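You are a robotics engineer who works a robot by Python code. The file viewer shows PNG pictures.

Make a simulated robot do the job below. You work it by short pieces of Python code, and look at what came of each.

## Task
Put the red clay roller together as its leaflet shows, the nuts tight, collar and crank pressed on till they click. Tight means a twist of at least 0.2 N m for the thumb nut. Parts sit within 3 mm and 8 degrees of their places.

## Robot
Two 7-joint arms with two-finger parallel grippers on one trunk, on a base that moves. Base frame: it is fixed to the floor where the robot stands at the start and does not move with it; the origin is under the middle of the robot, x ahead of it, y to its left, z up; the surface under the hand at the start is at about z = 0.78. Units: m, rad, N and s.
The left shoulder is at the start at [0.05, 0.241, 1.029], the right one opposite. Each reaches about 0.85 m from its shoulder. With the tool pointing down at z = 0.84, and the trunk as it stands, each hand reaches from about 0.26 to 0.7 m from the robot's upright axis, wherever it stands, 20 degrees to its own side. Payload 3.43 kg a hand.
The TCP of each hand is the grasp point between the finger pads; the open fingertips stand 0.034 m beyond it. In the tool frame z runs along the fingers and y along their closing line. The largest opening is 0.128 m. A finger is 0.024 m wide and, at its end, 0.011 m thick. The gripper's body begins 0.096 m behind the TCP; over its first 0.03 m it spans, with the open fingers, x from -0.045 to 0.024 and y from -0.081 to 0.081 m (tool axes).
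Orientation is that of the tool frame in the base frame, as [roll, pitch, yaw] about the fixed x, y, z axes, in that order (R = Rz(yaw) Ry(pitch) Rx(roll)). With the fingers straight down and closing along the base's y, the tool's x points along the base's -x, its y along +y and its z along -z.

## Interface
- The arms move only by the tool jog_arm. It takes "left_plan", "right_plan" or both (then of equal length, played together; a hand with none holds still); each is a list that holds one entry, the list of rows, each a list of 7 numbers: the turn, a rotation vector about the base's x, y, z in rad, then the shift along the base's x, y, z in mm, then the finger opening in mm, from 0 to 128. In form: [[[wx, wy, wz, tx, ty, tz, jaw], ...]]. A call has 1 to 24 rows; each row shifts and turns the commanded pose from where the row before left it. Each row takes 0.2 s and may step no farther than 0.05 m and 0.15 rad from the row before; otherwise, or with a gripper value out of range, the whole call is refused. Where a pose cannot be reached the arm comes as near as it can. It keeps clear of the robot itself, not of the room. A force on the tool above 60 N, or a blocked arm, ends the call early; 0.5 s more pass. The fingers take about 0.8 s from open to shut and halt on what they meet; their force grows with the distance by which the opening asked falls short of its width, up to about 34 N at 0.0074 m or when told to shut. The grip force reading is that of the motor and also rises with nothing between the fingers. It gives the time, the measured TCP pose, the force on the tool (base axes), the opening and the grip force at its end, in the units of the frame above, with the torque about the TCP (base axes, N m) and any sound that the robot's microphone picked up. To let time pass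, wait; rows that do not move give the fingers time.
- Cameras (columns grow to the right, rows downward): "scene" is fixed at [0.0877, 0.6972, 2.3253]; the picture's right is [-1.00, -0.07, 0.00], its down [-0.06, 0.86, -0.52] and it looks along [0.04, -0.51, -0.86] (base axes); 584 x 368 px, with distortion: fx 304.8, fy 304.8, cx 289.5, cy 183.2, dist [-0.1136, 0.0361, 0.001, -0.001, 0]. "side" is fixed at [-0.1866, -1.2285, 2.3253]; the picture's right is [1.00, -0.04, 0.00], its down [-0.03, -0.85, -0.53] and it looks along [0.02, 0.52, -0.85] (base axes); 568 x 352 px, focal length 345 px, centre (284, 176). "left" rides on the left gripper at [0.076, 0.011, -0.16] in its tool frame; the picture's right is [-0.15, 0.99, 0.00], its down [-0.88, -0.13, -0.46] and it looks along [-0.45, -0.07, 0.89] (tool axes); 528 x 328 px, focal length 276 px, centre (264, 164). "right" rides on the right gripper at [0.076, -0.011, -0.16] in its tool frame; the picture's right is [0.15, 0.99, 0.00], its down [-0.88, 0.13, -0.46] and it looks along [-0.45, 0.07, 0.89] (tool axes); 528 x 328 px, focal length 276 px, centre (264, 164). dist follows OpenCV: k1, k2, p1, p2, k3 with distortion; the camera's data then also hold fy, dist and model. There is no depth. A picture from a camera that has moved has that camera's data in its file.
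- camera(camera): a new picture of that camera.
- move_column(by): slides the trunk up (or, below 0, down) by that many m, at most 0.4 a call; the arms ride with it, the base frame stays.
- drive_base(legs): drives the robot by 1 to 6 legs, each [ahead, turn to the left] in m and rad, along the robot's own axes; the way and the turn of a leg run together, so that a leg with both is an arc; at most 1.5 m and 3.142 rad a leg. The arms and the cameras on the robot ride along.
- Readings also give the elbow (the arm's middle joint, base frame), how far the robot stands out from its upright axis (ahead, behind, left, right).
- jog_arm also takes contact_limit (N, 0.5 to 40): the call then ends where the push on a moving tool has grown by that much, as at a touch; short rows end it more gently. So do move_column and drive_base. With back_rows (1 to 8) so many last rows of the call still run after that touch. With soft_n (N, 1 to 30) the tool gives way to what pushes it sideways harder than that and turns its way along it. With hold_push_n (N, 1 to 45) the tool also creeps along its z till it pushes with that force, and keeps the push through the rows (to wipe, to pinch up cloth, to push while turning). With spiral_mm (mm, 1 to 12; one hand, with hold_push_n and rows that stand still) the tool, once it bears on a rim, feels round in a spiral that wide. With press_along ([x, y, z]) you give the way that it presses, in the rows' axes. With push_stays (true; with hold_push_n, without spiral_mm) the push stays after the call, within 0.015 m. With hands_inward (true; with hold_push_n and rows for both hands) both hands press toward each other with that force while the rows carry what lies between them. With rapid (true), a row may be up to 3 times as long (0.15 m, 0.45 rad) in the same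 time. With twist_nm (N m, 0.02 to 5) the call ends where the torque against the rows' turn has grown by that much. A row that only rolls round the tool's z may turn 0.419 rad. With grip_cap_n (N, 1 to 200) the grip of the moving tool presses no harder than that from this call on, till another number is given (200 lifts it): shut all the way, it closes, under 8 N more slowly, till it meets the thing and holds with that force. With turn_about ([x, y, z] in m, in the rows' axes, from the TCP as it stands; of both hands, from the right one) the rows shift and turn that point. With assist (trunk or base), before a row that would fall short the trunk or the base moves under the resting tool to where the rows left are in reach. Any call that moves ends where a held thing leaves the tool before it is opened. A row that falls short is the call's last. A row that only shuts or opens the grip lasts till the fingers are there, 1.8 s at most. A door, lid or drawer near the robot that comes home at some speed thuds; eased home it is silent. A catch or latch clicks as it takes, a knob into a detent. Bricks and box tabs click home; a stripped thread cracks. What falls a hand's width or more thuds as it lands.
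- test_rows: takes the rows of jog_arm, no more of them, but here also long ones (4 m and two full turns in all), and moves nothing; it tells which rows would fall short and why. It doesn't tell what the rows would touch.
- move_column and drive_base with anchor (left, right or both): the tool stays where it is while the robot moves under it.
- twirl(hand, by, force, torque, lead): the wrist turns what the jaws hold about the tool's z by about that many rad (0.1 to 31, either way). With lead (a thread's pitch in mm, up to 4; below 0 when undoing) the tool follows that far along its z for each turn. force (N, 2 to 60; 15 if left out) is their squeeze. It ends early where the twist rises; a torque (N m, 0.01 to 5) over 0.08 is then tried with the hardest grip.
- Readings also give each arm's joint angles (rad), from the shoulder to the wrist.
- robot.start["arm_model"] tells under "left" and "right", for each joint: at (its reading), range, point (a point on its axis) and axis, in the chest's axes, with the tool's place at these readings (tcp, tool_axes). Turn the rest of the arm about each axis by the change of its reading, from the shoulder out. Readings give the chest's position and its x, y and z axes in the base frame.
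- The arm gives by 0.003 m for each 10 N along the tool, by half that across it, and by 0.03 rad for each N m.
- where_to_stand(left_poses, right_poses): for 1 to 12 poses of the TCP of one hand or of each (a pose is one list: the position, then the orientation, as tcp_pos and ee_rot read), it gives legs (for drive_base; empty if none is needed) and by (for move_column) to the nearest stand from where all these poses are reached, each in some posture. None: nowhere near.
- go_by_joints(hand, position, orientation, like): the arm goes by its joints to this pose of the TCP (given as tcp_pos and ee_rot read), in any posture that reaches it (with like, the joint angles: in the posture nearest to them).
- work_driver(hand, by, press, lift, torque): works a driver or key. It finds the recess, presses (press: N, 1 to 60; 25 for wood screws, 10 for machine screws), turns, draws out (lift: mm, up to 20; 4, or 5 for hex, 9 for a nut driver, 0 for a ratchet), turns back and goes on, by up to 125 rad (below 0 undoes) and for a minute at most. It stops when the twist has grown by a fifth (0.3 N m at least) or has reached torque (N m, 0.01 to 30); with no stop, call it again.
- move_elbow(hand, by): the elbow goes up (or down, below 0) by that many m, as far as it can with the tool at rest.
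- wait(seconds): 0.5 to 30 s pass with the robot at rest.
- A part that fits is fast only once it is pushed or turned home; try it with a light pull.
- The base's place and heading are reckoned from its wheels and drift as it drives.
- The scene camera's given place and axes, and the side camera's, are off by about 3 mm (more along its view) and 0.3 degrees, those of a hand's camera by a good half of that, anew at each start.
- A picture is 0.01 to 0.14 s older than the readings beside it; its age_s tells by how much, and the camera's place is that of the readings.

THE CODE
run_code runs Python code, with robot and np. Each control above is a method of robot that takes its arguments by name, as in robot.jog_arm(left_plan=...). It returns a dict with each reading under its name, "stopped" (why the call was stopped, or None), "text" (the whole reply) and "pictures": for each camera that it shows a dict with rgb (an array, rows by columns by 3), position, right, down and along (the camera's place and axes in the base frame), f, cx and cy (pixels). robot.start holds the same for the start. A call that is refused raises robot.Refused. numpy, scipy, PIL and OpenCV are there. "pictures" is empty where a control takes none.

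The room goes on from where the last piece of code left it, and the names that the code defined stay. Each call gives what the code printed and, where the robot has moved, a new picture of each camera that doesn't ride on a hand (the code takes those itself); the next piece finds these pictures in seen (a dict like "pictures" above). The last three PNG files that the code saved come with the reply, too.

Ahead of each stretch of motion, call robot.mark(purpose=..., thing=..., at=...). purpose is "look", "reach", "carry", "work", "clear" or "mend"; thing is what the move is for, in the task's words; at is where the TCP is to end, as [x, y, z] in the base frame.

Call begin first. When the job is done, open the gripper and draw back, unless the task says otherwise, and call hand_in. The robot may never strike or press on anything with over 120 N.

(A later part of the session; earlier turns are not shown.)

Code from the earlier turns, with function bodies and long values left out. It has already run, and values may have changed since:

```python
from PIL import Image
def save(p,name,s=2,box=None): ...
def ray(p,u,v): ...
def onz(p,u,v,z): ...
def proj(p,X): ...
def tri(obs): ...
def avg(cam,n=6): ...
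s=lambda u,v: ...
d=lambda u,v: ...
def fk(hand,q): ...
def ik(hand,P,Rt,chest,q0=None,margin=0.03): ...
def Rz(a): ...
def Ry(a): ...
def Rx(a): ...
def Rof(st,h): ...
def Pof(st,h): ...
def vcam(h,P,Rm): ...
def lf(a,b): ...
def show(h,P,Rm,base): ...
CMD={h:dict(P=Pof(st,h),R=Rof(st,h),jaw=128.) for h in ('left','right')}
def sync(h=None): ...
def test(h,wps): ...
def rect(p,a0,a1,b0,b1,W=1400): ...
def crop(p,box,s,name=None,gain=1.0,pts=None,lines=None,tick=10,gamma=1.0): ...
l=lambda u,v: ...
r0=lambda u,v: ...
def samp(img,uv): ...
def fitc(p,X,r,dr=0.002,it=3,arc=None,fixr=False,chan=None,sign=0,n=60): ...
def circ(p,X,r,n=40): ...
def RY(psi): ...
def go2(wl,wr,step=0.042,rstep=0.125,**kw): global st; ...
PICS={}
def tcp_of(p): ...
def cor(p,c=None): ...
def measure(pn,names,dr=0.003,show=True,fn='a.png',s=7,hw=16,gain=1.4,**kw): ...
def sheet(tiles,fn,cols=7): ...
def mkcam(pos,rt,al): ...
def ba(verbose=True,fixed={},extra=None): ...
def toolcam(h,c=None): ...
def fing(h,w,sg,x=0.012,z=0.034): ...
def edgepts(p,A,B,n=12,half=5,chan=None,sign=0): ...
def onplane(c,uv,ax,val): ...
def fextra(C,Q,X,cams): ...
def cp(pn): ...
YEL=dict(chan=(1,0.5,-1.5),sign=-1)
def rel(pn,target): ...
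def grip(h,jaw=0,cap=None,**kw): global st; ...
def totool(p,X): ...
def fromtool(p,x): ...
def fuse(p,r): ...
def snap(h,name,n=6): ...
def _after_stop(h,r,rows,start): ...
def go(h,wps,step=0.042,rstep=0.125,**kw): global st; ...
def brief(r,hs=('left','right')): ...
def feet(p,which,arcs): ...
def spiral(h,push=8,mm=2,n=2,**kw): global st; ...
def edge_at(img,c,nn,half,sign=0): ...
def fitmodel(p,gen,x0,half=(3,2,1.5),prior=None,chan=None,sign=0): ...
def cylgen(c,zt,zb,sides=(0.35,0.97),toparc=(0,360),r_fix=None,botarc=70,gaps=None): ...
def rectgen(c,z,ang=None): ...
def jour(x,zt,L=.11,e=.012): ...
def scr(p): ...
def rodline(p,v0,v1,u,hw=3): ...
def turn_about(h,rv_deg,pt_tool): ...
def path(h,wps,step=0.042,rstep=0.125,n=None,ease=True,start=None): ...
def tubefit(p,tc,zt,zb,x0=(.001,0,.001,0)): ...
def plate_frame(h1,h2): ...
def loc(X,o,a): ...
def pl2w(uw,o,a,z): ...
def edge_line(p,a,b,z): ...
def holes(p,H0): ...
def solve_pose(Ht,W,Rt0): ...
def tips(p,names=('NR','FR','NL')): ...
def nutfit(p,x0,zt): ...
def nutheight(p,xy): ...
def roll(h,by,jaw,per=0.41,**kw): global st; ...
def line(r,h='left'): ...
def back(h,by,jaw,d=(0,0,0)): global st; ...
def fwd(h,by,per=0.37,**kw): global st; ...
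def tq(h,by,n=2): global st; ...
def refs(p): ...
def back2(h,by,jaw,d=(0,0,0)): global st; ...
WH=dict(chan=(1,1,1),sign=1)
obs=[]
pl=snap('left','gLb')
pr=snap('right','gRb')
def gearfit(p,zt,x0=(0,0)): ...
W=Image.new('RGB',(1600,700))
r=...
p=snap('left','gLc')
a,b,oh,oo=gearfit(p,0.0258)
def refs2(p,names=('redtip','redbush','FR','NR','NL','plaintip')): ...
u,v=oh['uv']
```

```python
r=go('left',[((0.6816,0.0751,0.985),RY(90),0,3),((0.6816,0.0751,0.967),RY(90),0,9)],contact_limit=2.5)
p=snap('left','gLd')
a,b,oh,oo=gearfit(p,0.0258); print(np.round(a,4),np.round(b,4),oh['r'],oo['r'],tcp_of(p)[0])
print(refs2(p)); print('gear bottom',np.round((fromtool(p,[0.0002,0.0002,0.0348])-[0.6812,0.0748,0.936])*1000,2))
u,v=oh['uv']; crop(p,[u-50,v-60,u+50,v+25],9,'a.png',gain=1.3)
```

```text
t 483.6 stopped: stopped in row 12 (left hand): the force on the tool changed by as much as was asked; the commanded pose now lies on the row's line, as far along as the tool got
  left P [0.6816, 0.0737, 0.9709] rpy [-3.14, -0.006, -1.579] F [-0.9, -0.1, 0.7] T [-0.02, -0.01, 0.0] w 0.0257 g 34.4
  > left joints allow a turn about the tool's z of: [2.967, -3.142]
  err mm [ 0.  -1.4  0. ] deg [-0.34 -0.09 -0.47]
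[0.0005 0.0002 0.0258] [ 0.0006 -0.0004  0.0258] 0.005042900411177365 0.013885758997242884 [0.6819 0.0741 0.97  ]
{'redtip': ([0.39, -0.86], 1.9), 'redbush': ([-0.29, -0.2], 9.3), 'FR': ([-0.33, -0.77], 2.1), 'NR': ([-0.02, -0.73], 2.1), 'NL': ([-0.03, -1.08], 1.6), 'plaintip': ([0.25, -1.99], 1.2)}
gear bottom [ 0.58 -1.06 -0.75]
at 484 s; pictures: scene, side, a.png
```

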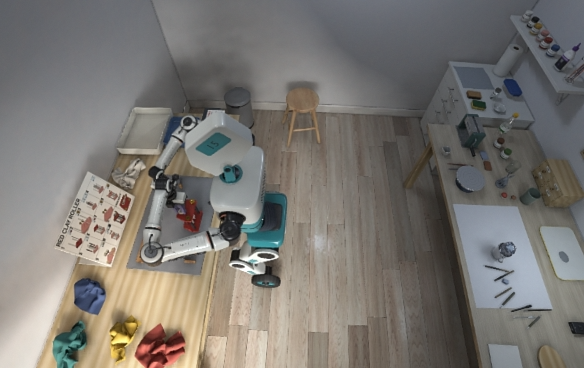

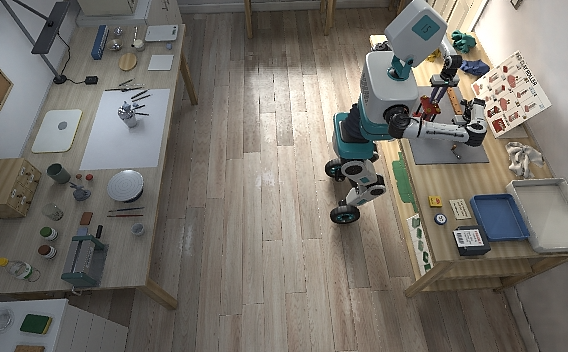

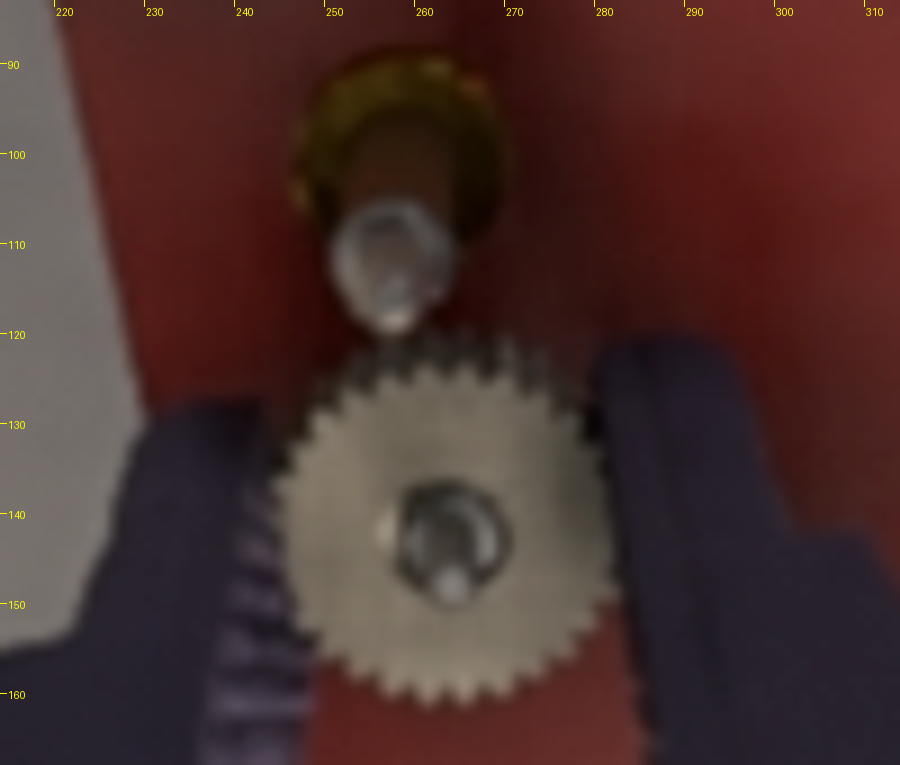

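```python
robot.mark(purpose='clear',thing='first white gear',at=[0.6816,0.0751,1.005])
r=go('left',[(None,None,36,3),((0.6816,0.0755,1.003),RY(90),38,2)])
robot.mark(purpose='carry',thing='second white gear',at=[0.681,0.0482,0.972])
r=go2([((0.685,0.12,1.03),RY(105),38,2),((0.695,0.22,1.04),RY(140),38,5),((0.70,0.27,1.04),RY(175),38,5)],
      [((0.815,-0.071,0.90),RY(-90),0,3),((0.79,-0.05,1.0),RY(-90),0,3),((0.72,0.012,1.035),RY(-90),0,3),((0.684,0.045,1.028),RY(-90),0,2),((0.681,0.0482,1.012),RY(-90),0,2)])
p=snap('right','gRc')
a,b,oh,oo=gearfit(p,0.0272,(-0.0015,0)); print(np.round(a,4),np.round(b,4),oh['r'],oo['r'],tcp_of(p))
print(refs2(p,('plaintip','NL','NR','FR'))); print('gear bottom',np.round((fromtool(p,[a[0],a[1],0.0362])-[0.6809,0.0466,0.9713])*1000,2))
u,v=oh['uv']; crop(p,[u-80,v-110,u+50,v+25],7,'a.png',gain=1.3,pts=proj(cor(p),np.array([[0.6812,0.0748,0.9548],[0.6809,0.0466,0.9713],[0.6391,0.1078,0.9436],[0.6386,0.014,0.9436]])))
q=snap('left','Lrest',4); crop(q,[0,0,528,328],2,'b.png',tick=0)
```

```text
t 485.5 stopped: None
  left P [0.6807, 0.0761, 1.0032] rpy [-3.14, -0.006, -1.577] F [0.8, -0.6, 0.6] T [0.06, 0.01, 0.0] w 0.0409 g 0.0
  > left joints allow a turn about the tool's z of: [2.967, -3.84]
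  err mm [-0.9  0.6  0.2] deg [-0.34 -0.09 -0.36]
t 488.5 stopped: None
  left P [0.7007, 0.2701, 1.0389] rpy [-3.14, -0.004, -0.091] F [-0.4, 0.1, -1.1] T [-0.03, 0.03, 0.04] w 0.0375 g 0.0
  right P [0.679, 0.0495, 1.0127] rpy [3.136, -0.001, 1.567] F [0.8, 0.0, -0.6] T [0.02, 0.03, 0.03] w 0.0254 g 34.0
  > left joints allow a turn about the tool's z of: [3.84, -2.094]
  > right joints allow a turn about the tool's z of: [3.84, -2.967]
  err left [ 0.7  0.1 -1.1] deg [ 0.07 -0.24 -0.21]
  err right [-2.   1.3  0.7] deg [ 0.06 -0.32 -0.22]
[-0.0011 -0.0003  0.0272] [-0.0031  0.0002  0.0272] 0.003965211675168407 0.01293913618417741 (array([0.678 , 0.0494, 1.0125]), array([[ 0.003 ,  1.    ,  0.0047],
       [ 1.    , -0.003 ,  0.0011],
       [ 0.0011,  0.0047, -1.    ]]))
{'plaintip': ([-0.43, 0.06], 1.1), 'NL': ([-0.19, -0.25], 2.0), 'NR': ([-0.82, -0.12], 1.1), 'FR': ([-0.38, 0.16], 1.3)}
gear bottom [-2.96  1.74  5.03]
at 489 s; pictures: scene, side, a.png, b.png
```

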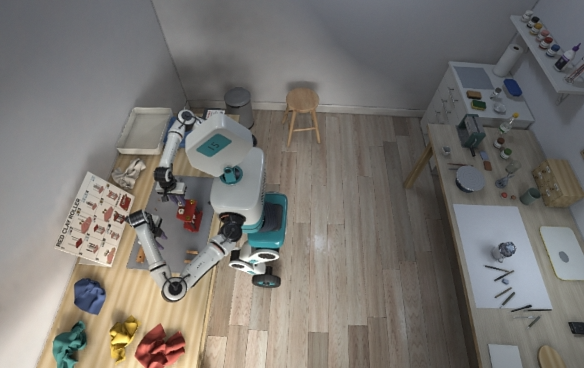

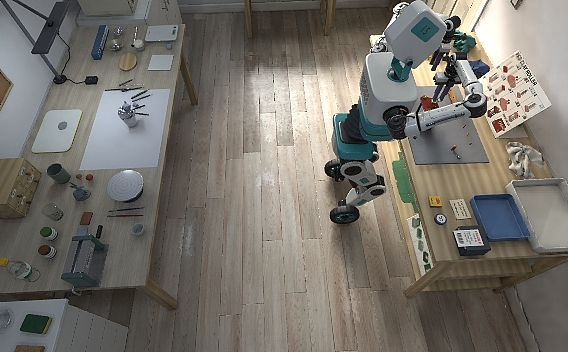

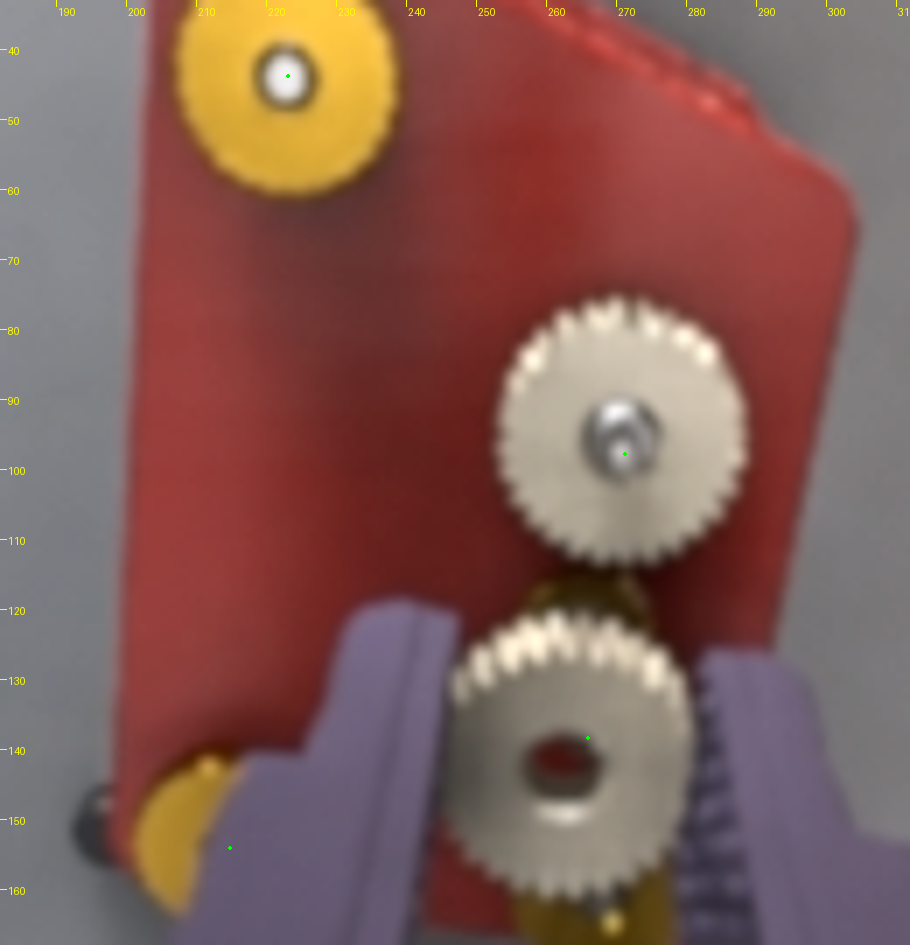

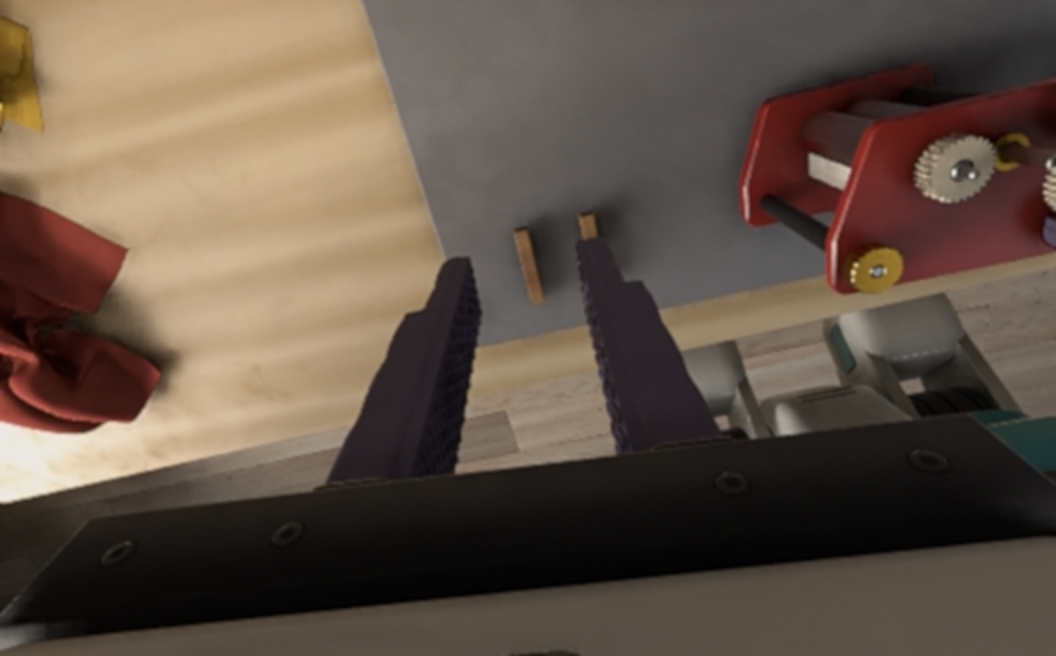

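```python
r=go('right',[((0.6835,0.0467,1.009),RY(-90),0,2),((0.6835,0.0467,0.992),RY(-90),0,8),((0.6835,0.0467,0.968),RY(-90),0,8)],contact_limit=2.5)
p=snap('right','gRd')
a,b,oh,oo=gearfit(p,0.0272,(-0.0015,0)); print(np.round(a,4),np.round(b,4),oh['r'],oo['r'],tcp_of(p)[0])
print(refs2(p,('plaintip','NL','redtip'))); print('gear bottom',np.round((fromtool(p,[-0.0014,-0.0002,0.0362])-[0.6809,0.0466,0.936])*1000,2))
u,v=oh['uv']; crop(p,[u-60,v-70,u+50,v+35],8,'a.png',gain=1.3)
q=snap('left','Lrest2',4); crop(q,[400,30,528,160],7,'b.png',tick=0,gain=1.3)
```

```text
t 492.7 stopped: stopped in row 18 (right hand): the force on the tool changed by as much as was asked; the commanded pose now lies on the row's line, as far along as the tool got
  right P [0.6813, 0.0488, 0.9726] rpy [3.138, -0.001, 1.567] F [1.1, 0.2, 0.6] T [0.04, 0.0, 0.0] w 0.0254 g 34.6
  > right joints allow a turn about the tool's z of: [3.665, -2.967]
  err mm [-2.2  2.1  0. ] deg [ 0.06 -0.21 -0.22]
[-0.0019  0.0002  0.0272] [-0.0023  0.0005  0.0272] 0.005238970547411251 0.013879439696445365 [0.6808 0.0488 0.9726]
{'plaintip': ([0.34, 0.97], 0.9), 'NL': ([0.72, 0.32], 2.1), 'redtip': ([-0.12, -0.3], 2.1)}
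gear bottom [-0.18  0.87  0.44]
at 493 s; pictures: scene, side, a.png, b.png
```

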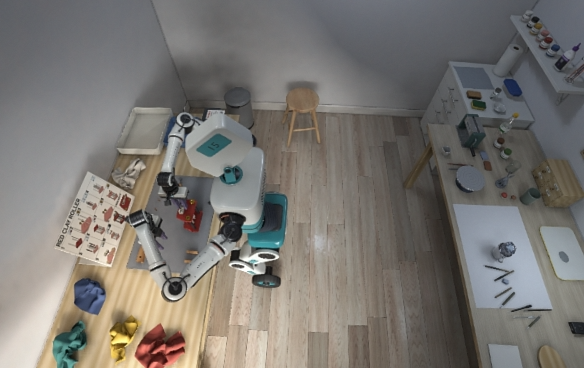

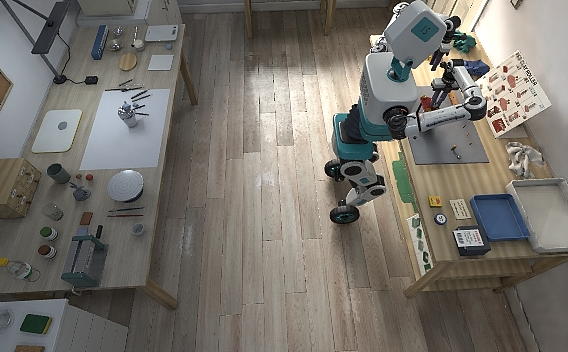

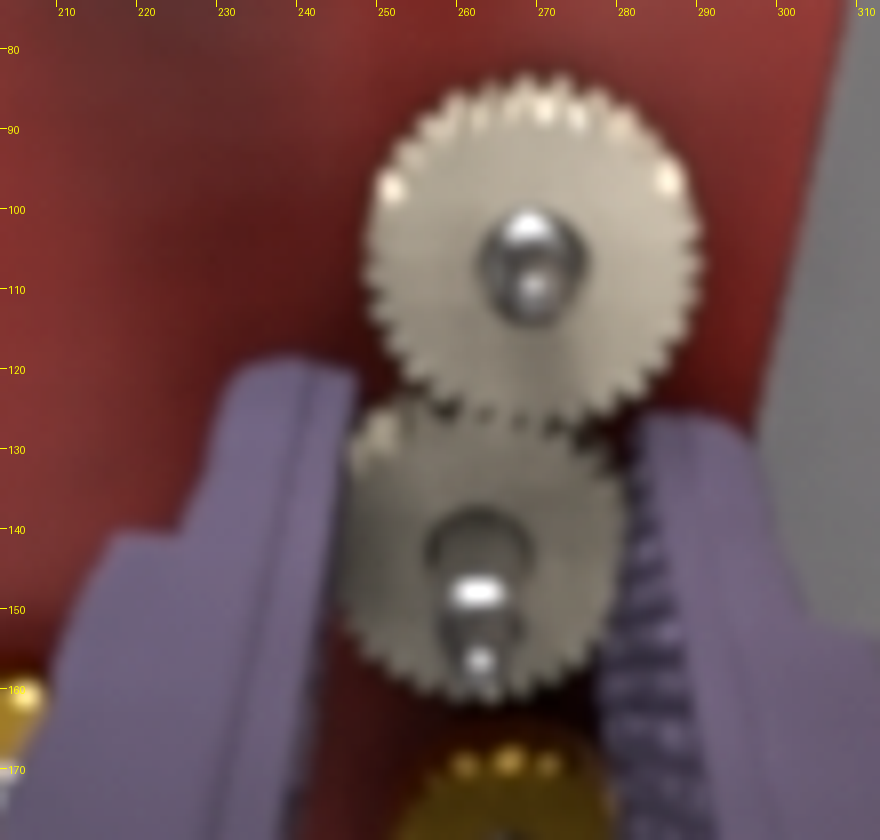

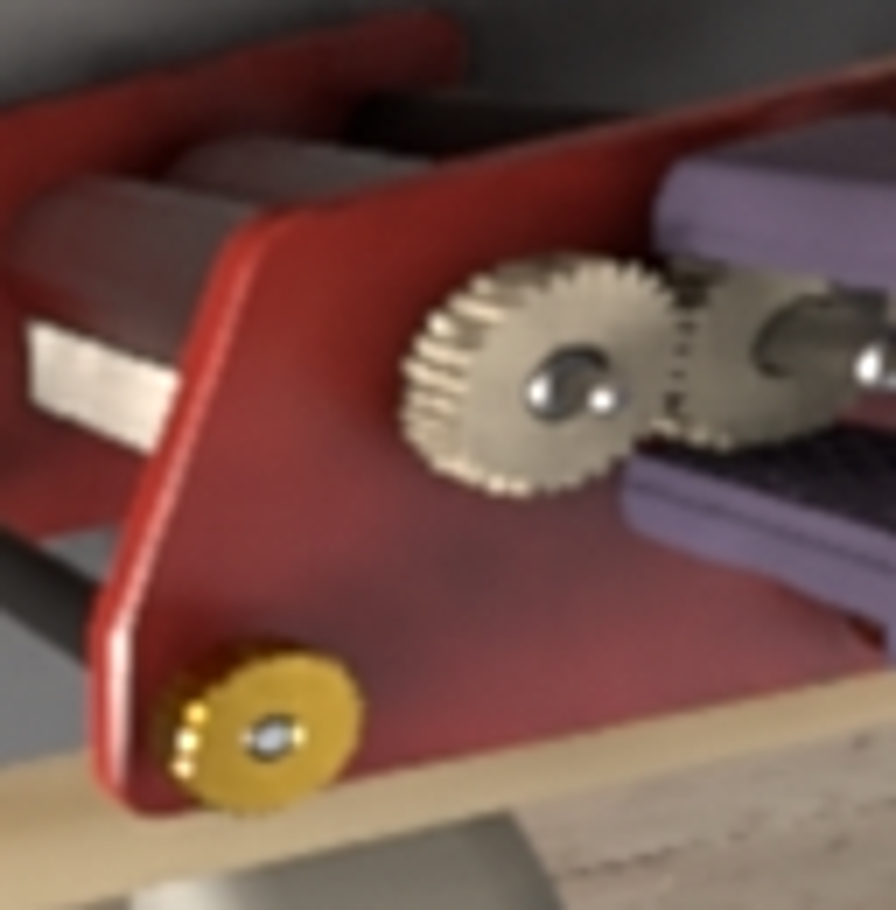

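```python
names=[]
for k,p in PICS.items():
    try:
        c=cor(p)
    except Exception as e:
        c=p
    X=np.array([[1.09,0.03,0.83]]); d=X[0]-np.array(c['position'])
    if d@np.array(c['along'])<0.05: continue
    uv=proj(c,X)[0]
    if -20<uv[0]<548 and -20<uv[1]<260: names.append(k); print(k,np.round(uv),round(np.linalg.norm(d),3))
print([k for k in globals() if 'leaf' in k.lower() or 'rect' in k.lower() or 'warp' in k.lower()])
import os; print(sorted(os.listdir('.'))[:80])
```

```text
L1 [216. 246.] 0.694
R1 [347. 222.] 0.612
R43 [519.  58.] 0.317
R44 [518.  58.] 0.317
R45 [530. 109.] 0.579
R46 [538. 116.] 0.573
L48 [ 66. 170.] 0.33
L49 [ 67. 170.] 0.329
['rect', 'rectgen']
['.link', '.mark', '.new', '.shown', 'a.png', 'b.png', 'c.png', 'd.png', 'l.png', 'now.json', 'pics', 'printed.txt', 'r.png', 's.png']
at 493 s; pictures: none, as the robot has not moved
```

```python
W=Image.new('RGB',(1584,1968))
W.paste(crop(PICS['L48'],[0,0,528,328],3,tick=0),(0,0)); W.paste(crop(PICS['R43'],[0,0,528,328],3,tick=0),(0,984)); W.save('a.png')
crop(PICS['n3a'],[0,0,130,90],10,'b.png',tick=0,gain=1.3)
W=Image.new('RGB',(1584,1968))
W.paste(crop(PICS['L1'],[0,0,528,328],3,tick=0),(0,0)); W.paste(crop(PICS['R1'],[0,0,528,328],3,tick=0),(0,984)); W.save('c.png')
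```

```text
at 493 s; pictures: a.png, b.png, c.png
```

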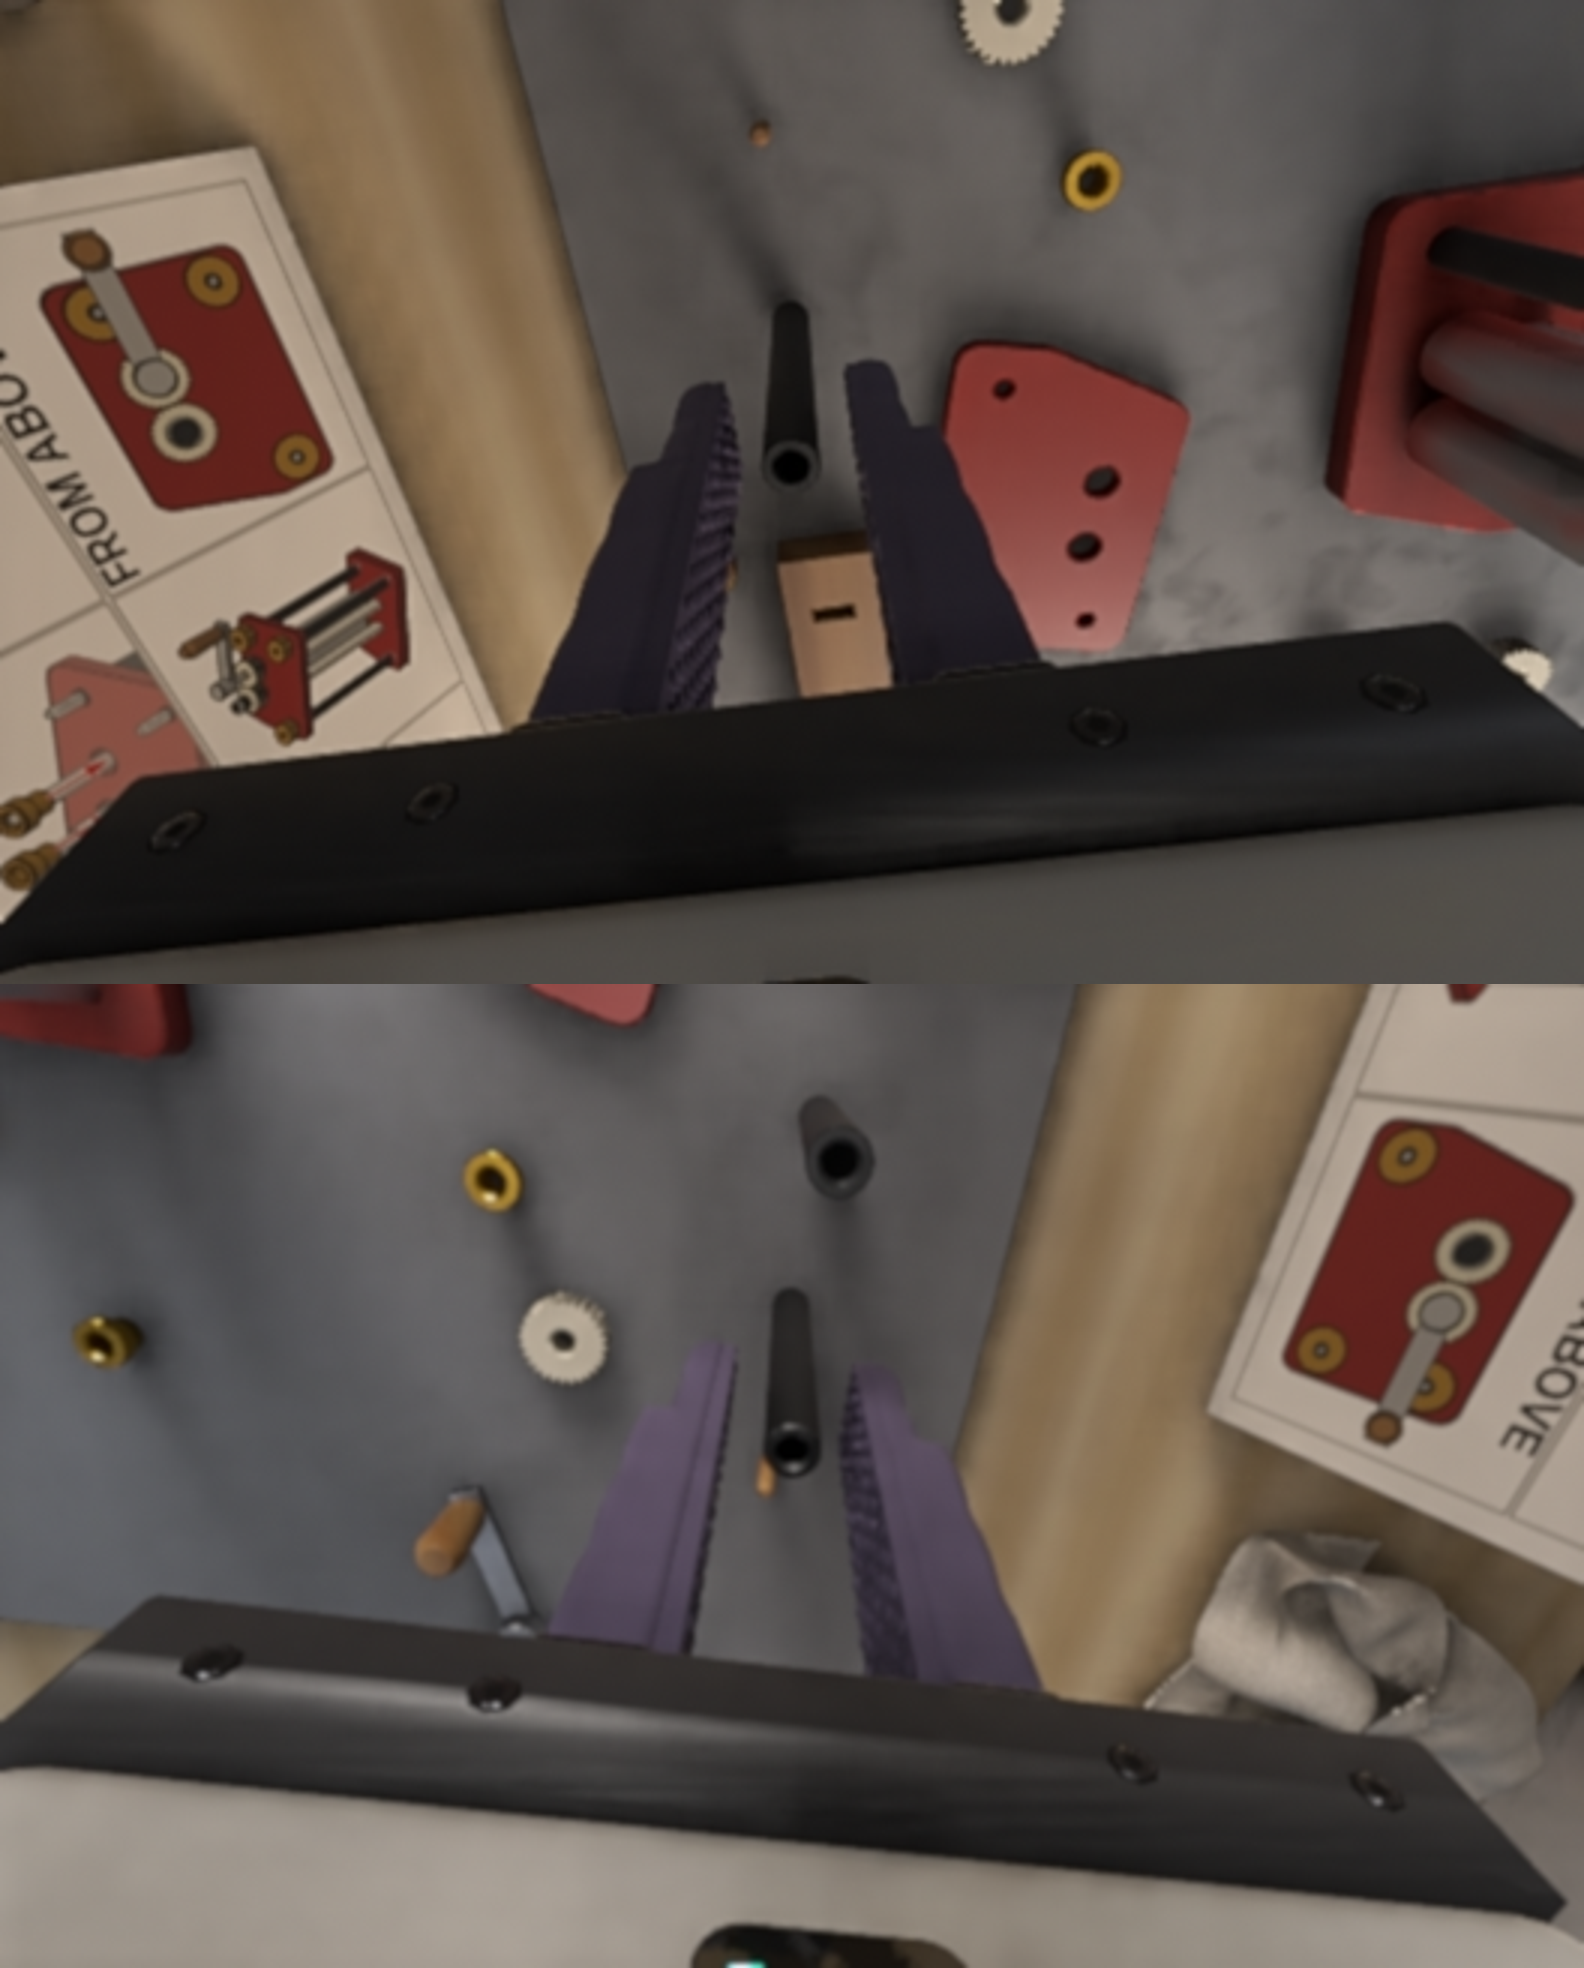

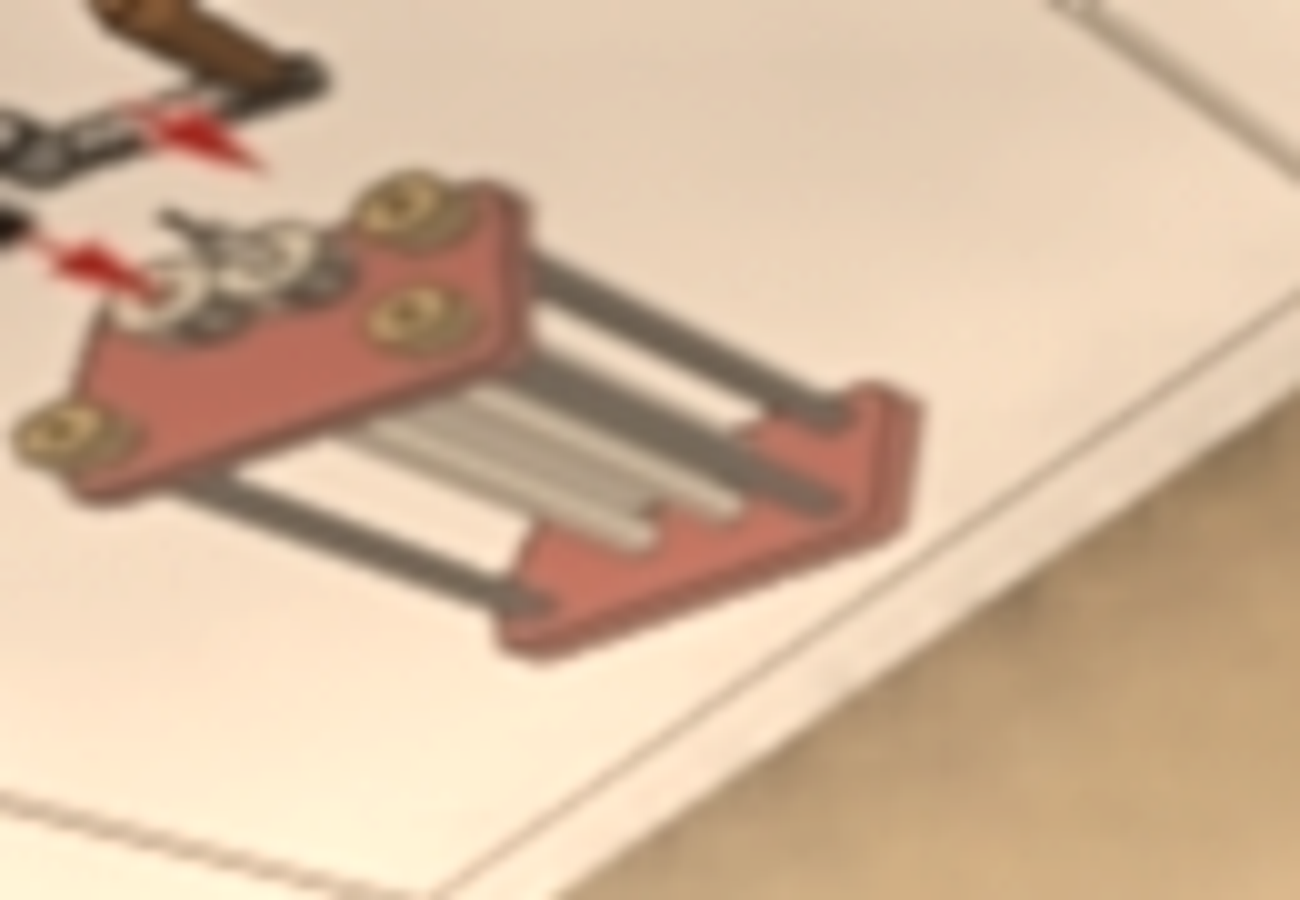

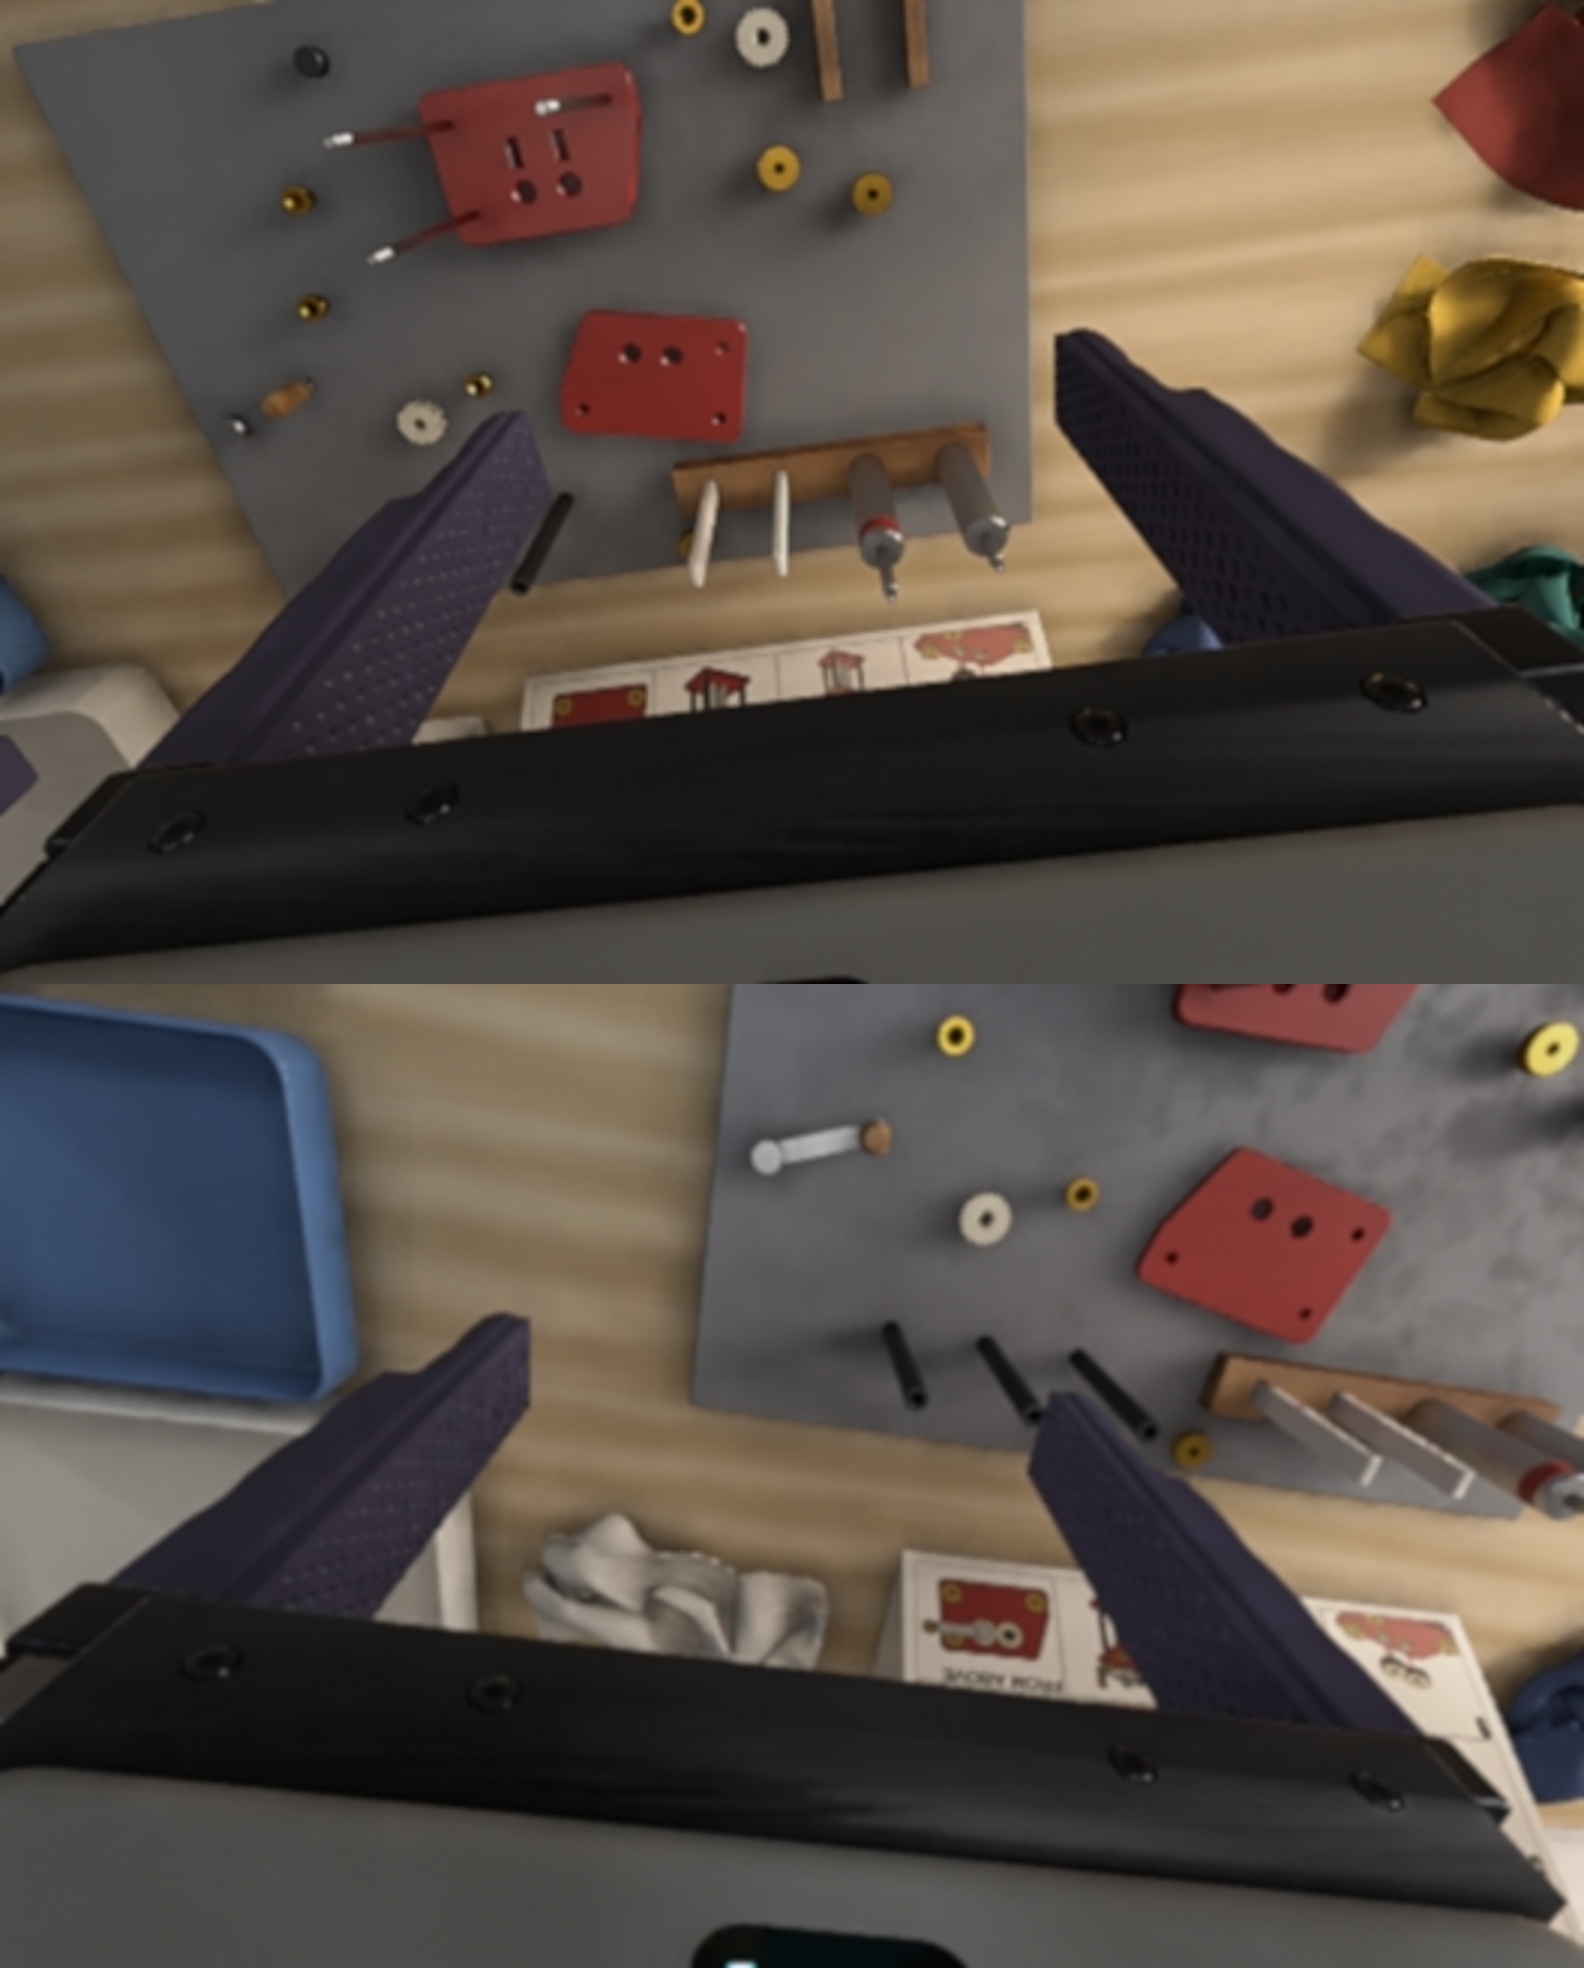

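```python
CMD['right']['P']=CMD['right']['P']+np.array([-0.002,0.0016,0]); print(CMD['right'])
obs=[]
for nm in ('n2j','n2k','n2l','n3e','n3g','n1c'):
    c=cor(PICS[nm]); X=[0.5947,-0.056,0.798]; uv=proj(c,np.array(X))[0]
    o=fitc(c,X,.008,dr=.003,chan=(1,1,1),sign=1,it=4)
    print(nm,np.round(uv),np.round(o['X'],4),round(o['r'],4))
test('right',[((0.6815,0.0483,1.015),RY(-90),30),((0.62,-0.04,1.01),RY(-90),28),((0.5947,-0.056,0.95),RY(-90),28),((0.5947,-0.056,0.825),RY(-90),28),((0.5947,-0.056,0.99),RY(-90),0),((0.65,0.075,1.02),RY(-90),0),((0.6812,0.0748,0.98),RY(-90),0),((0.6812,0.0748,1.02),RY(-90),28),((0.74,-0.06,1.02),RY(-170),28),((0.80,-0.19,0.92),RY(-251),28),((0.8018,-0.1992,0.825),RY(-251),28),((0.80,-0.19,0.92),RY(-251),0),((0.74,-0.06,1.03),RY(-170),0),((0.6809,0.0466,1.02),RY(-90),0)])
W=Image.new('RGB',(1600,1200))
for i,nm in enumerate(('n2j','n2k','n3e','n3g')):
    c=cor(PICS[nm]); u,v=proj(c,np.array([0.5947,-0.056,0.798]))[0]
    W.paste(crop(PICS[nm],[round(u)-20,round(v)-15,round(u)+20,round(v)+15],20,gain=2.2,tick=0,pts=[(u,v)]),(800*(i%2),600*(i//2)))
W.save('a.png')
```

```text
{'P': array([0.6815, 0.0483, 0.9726]), 'R': array([[-0.,  1.,  0.],
       [ 1.,  0.,  0.],
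       [ 0.,  0., -1.]]), 'jaw': 0.0}
n2j [329.  65.] [ 0.5958 -0.0558  0.798 ] 0.0087
n2k [311.  38.] [ 0.5966 -0.0571  0.798 ] 0.0084
n2l [298.  28.] [ 0.5961 -0.0568  0.798 ] 0.0083
n3e [167.  67.] [ 0.5959 -0.0571  0.798 ] 0.0081
n3g [166.  71.] [ 0.5951 -0.0561  0.798 ] 0.0081
n1c [408.  47.] [ 0.5948 -0.0557  0.798 ] 0.0081
every row is in reach
at 493 s; pictures: scene, side, a.png
```

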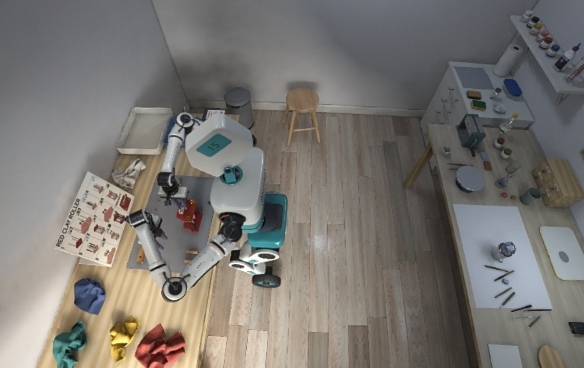

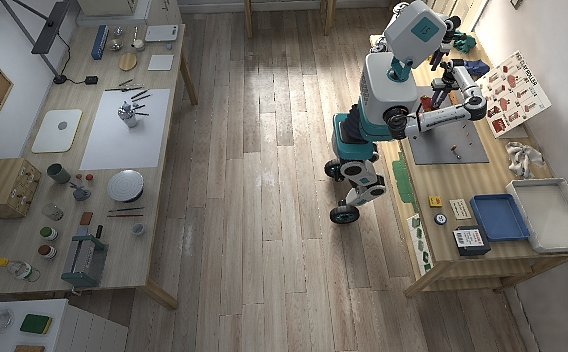

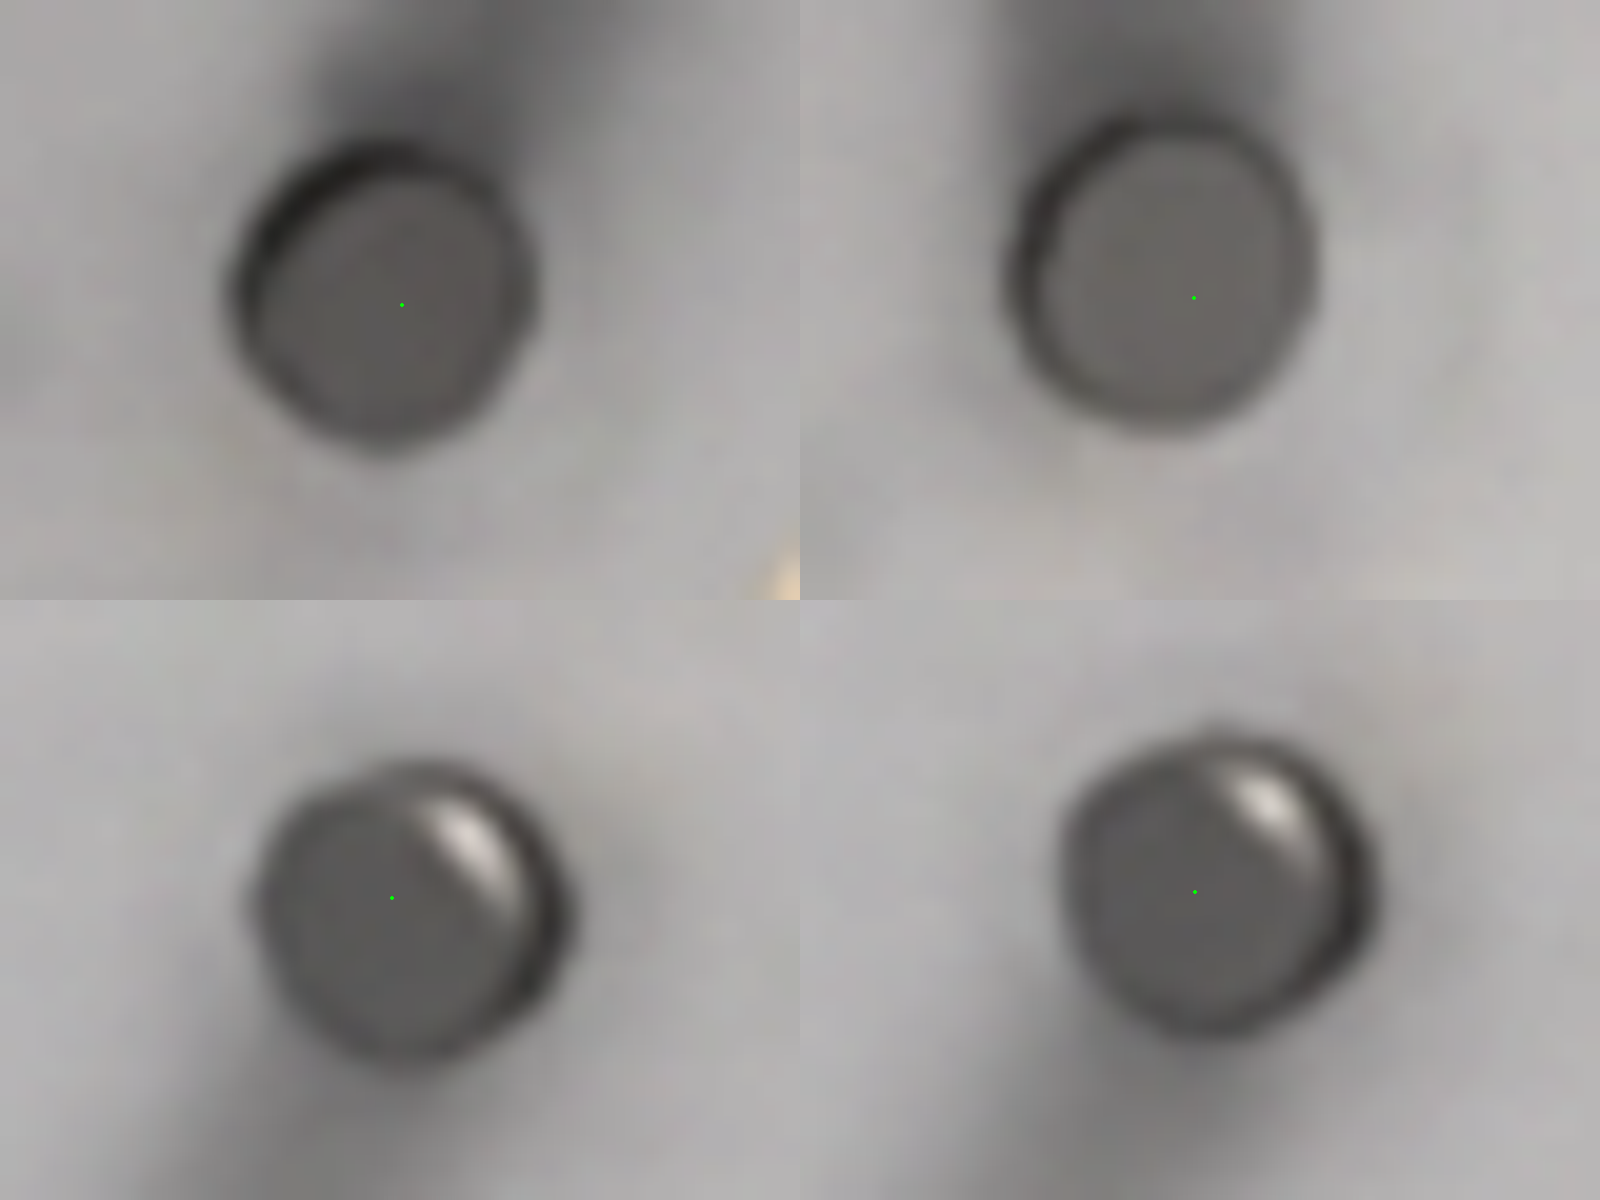

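```python
robot.mark(purpose='clear',thing='second white gear',at=[0.6815,0.0483,1.015])
r=go('right',[(None,None,35,3),((0.6812,0.048,1.015),RY(-90),35,2)])
robot.mark(purpose='reach',thing='collar',at=[0.5953,-0.0562,0.825])
r=go('right',[((0.645,0.0,1.022),RY(-90),32,2),((0.603,-0.05,0.99),RY(-90),29,2),((0.5953,-0.0562,0.92),RY(-90),28,2),((0.5953,-0.0562,0.855),RY(-90),28,3)])
p=snap('right','cA')
c=cor(p); o=fitc(c,[0.5953,-0.0562,0.798],.008,dr=.003,chan=(1,1,1),sign=1,it=4); print(np.round(o['X'],4),o['r'],totool(p,o['X']),tcp_of(p)[0])
u,v=o['uv']; crop(p,[u-30,v-25,u+30,v+25],14,'a.png',gain=2.0,pts=[o['uv']])
crop(p,[0,0,528,328],2,'b.png',tick=0)
q=snap('left','Lrest3',6); crop(q,[400,30,528,160],7,'c.png',tick=0,gain=1.3)
```

```text
t 494.5 stopped: None
  right P [0.6794, 0.0474, 1.0158] rpy [3.136, -0.003, 1.567] F [-0.5, 0.0, -0.6] T [0.0, -0.02, -0.01] w 0.0357 g 0.1
  > right joints allow a turn about the tool's z of: [3.84, -2.967]
  err mm [-1.8 -0.6  0.8] deg [ 0.17 -0.32 -0.22]
t 496.7 stopped: None
  right P [0.5962, -0.0551, 0.8548] rpy [3.14, -0.002, 1.567] F [0.2, 1.0, -0.6] T [0.03, -0.03, 0.01] w 0.0285 g 0.0
  > right joints allow a turn about the tool's z of: [2.618, -3.316]
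  err mm [ 0.9  1.1 -0.2] deg [ 0.11 -0.09 -0.22]
[ 0.5955 -0.0578  0.798 ] 0.007421156353791169 [-0.003   0.0001  0.0569] [ 0.5953 -0.0548  0.8549]
at 497 s; pictures: scene, side, a.png, b.png, c.png
```

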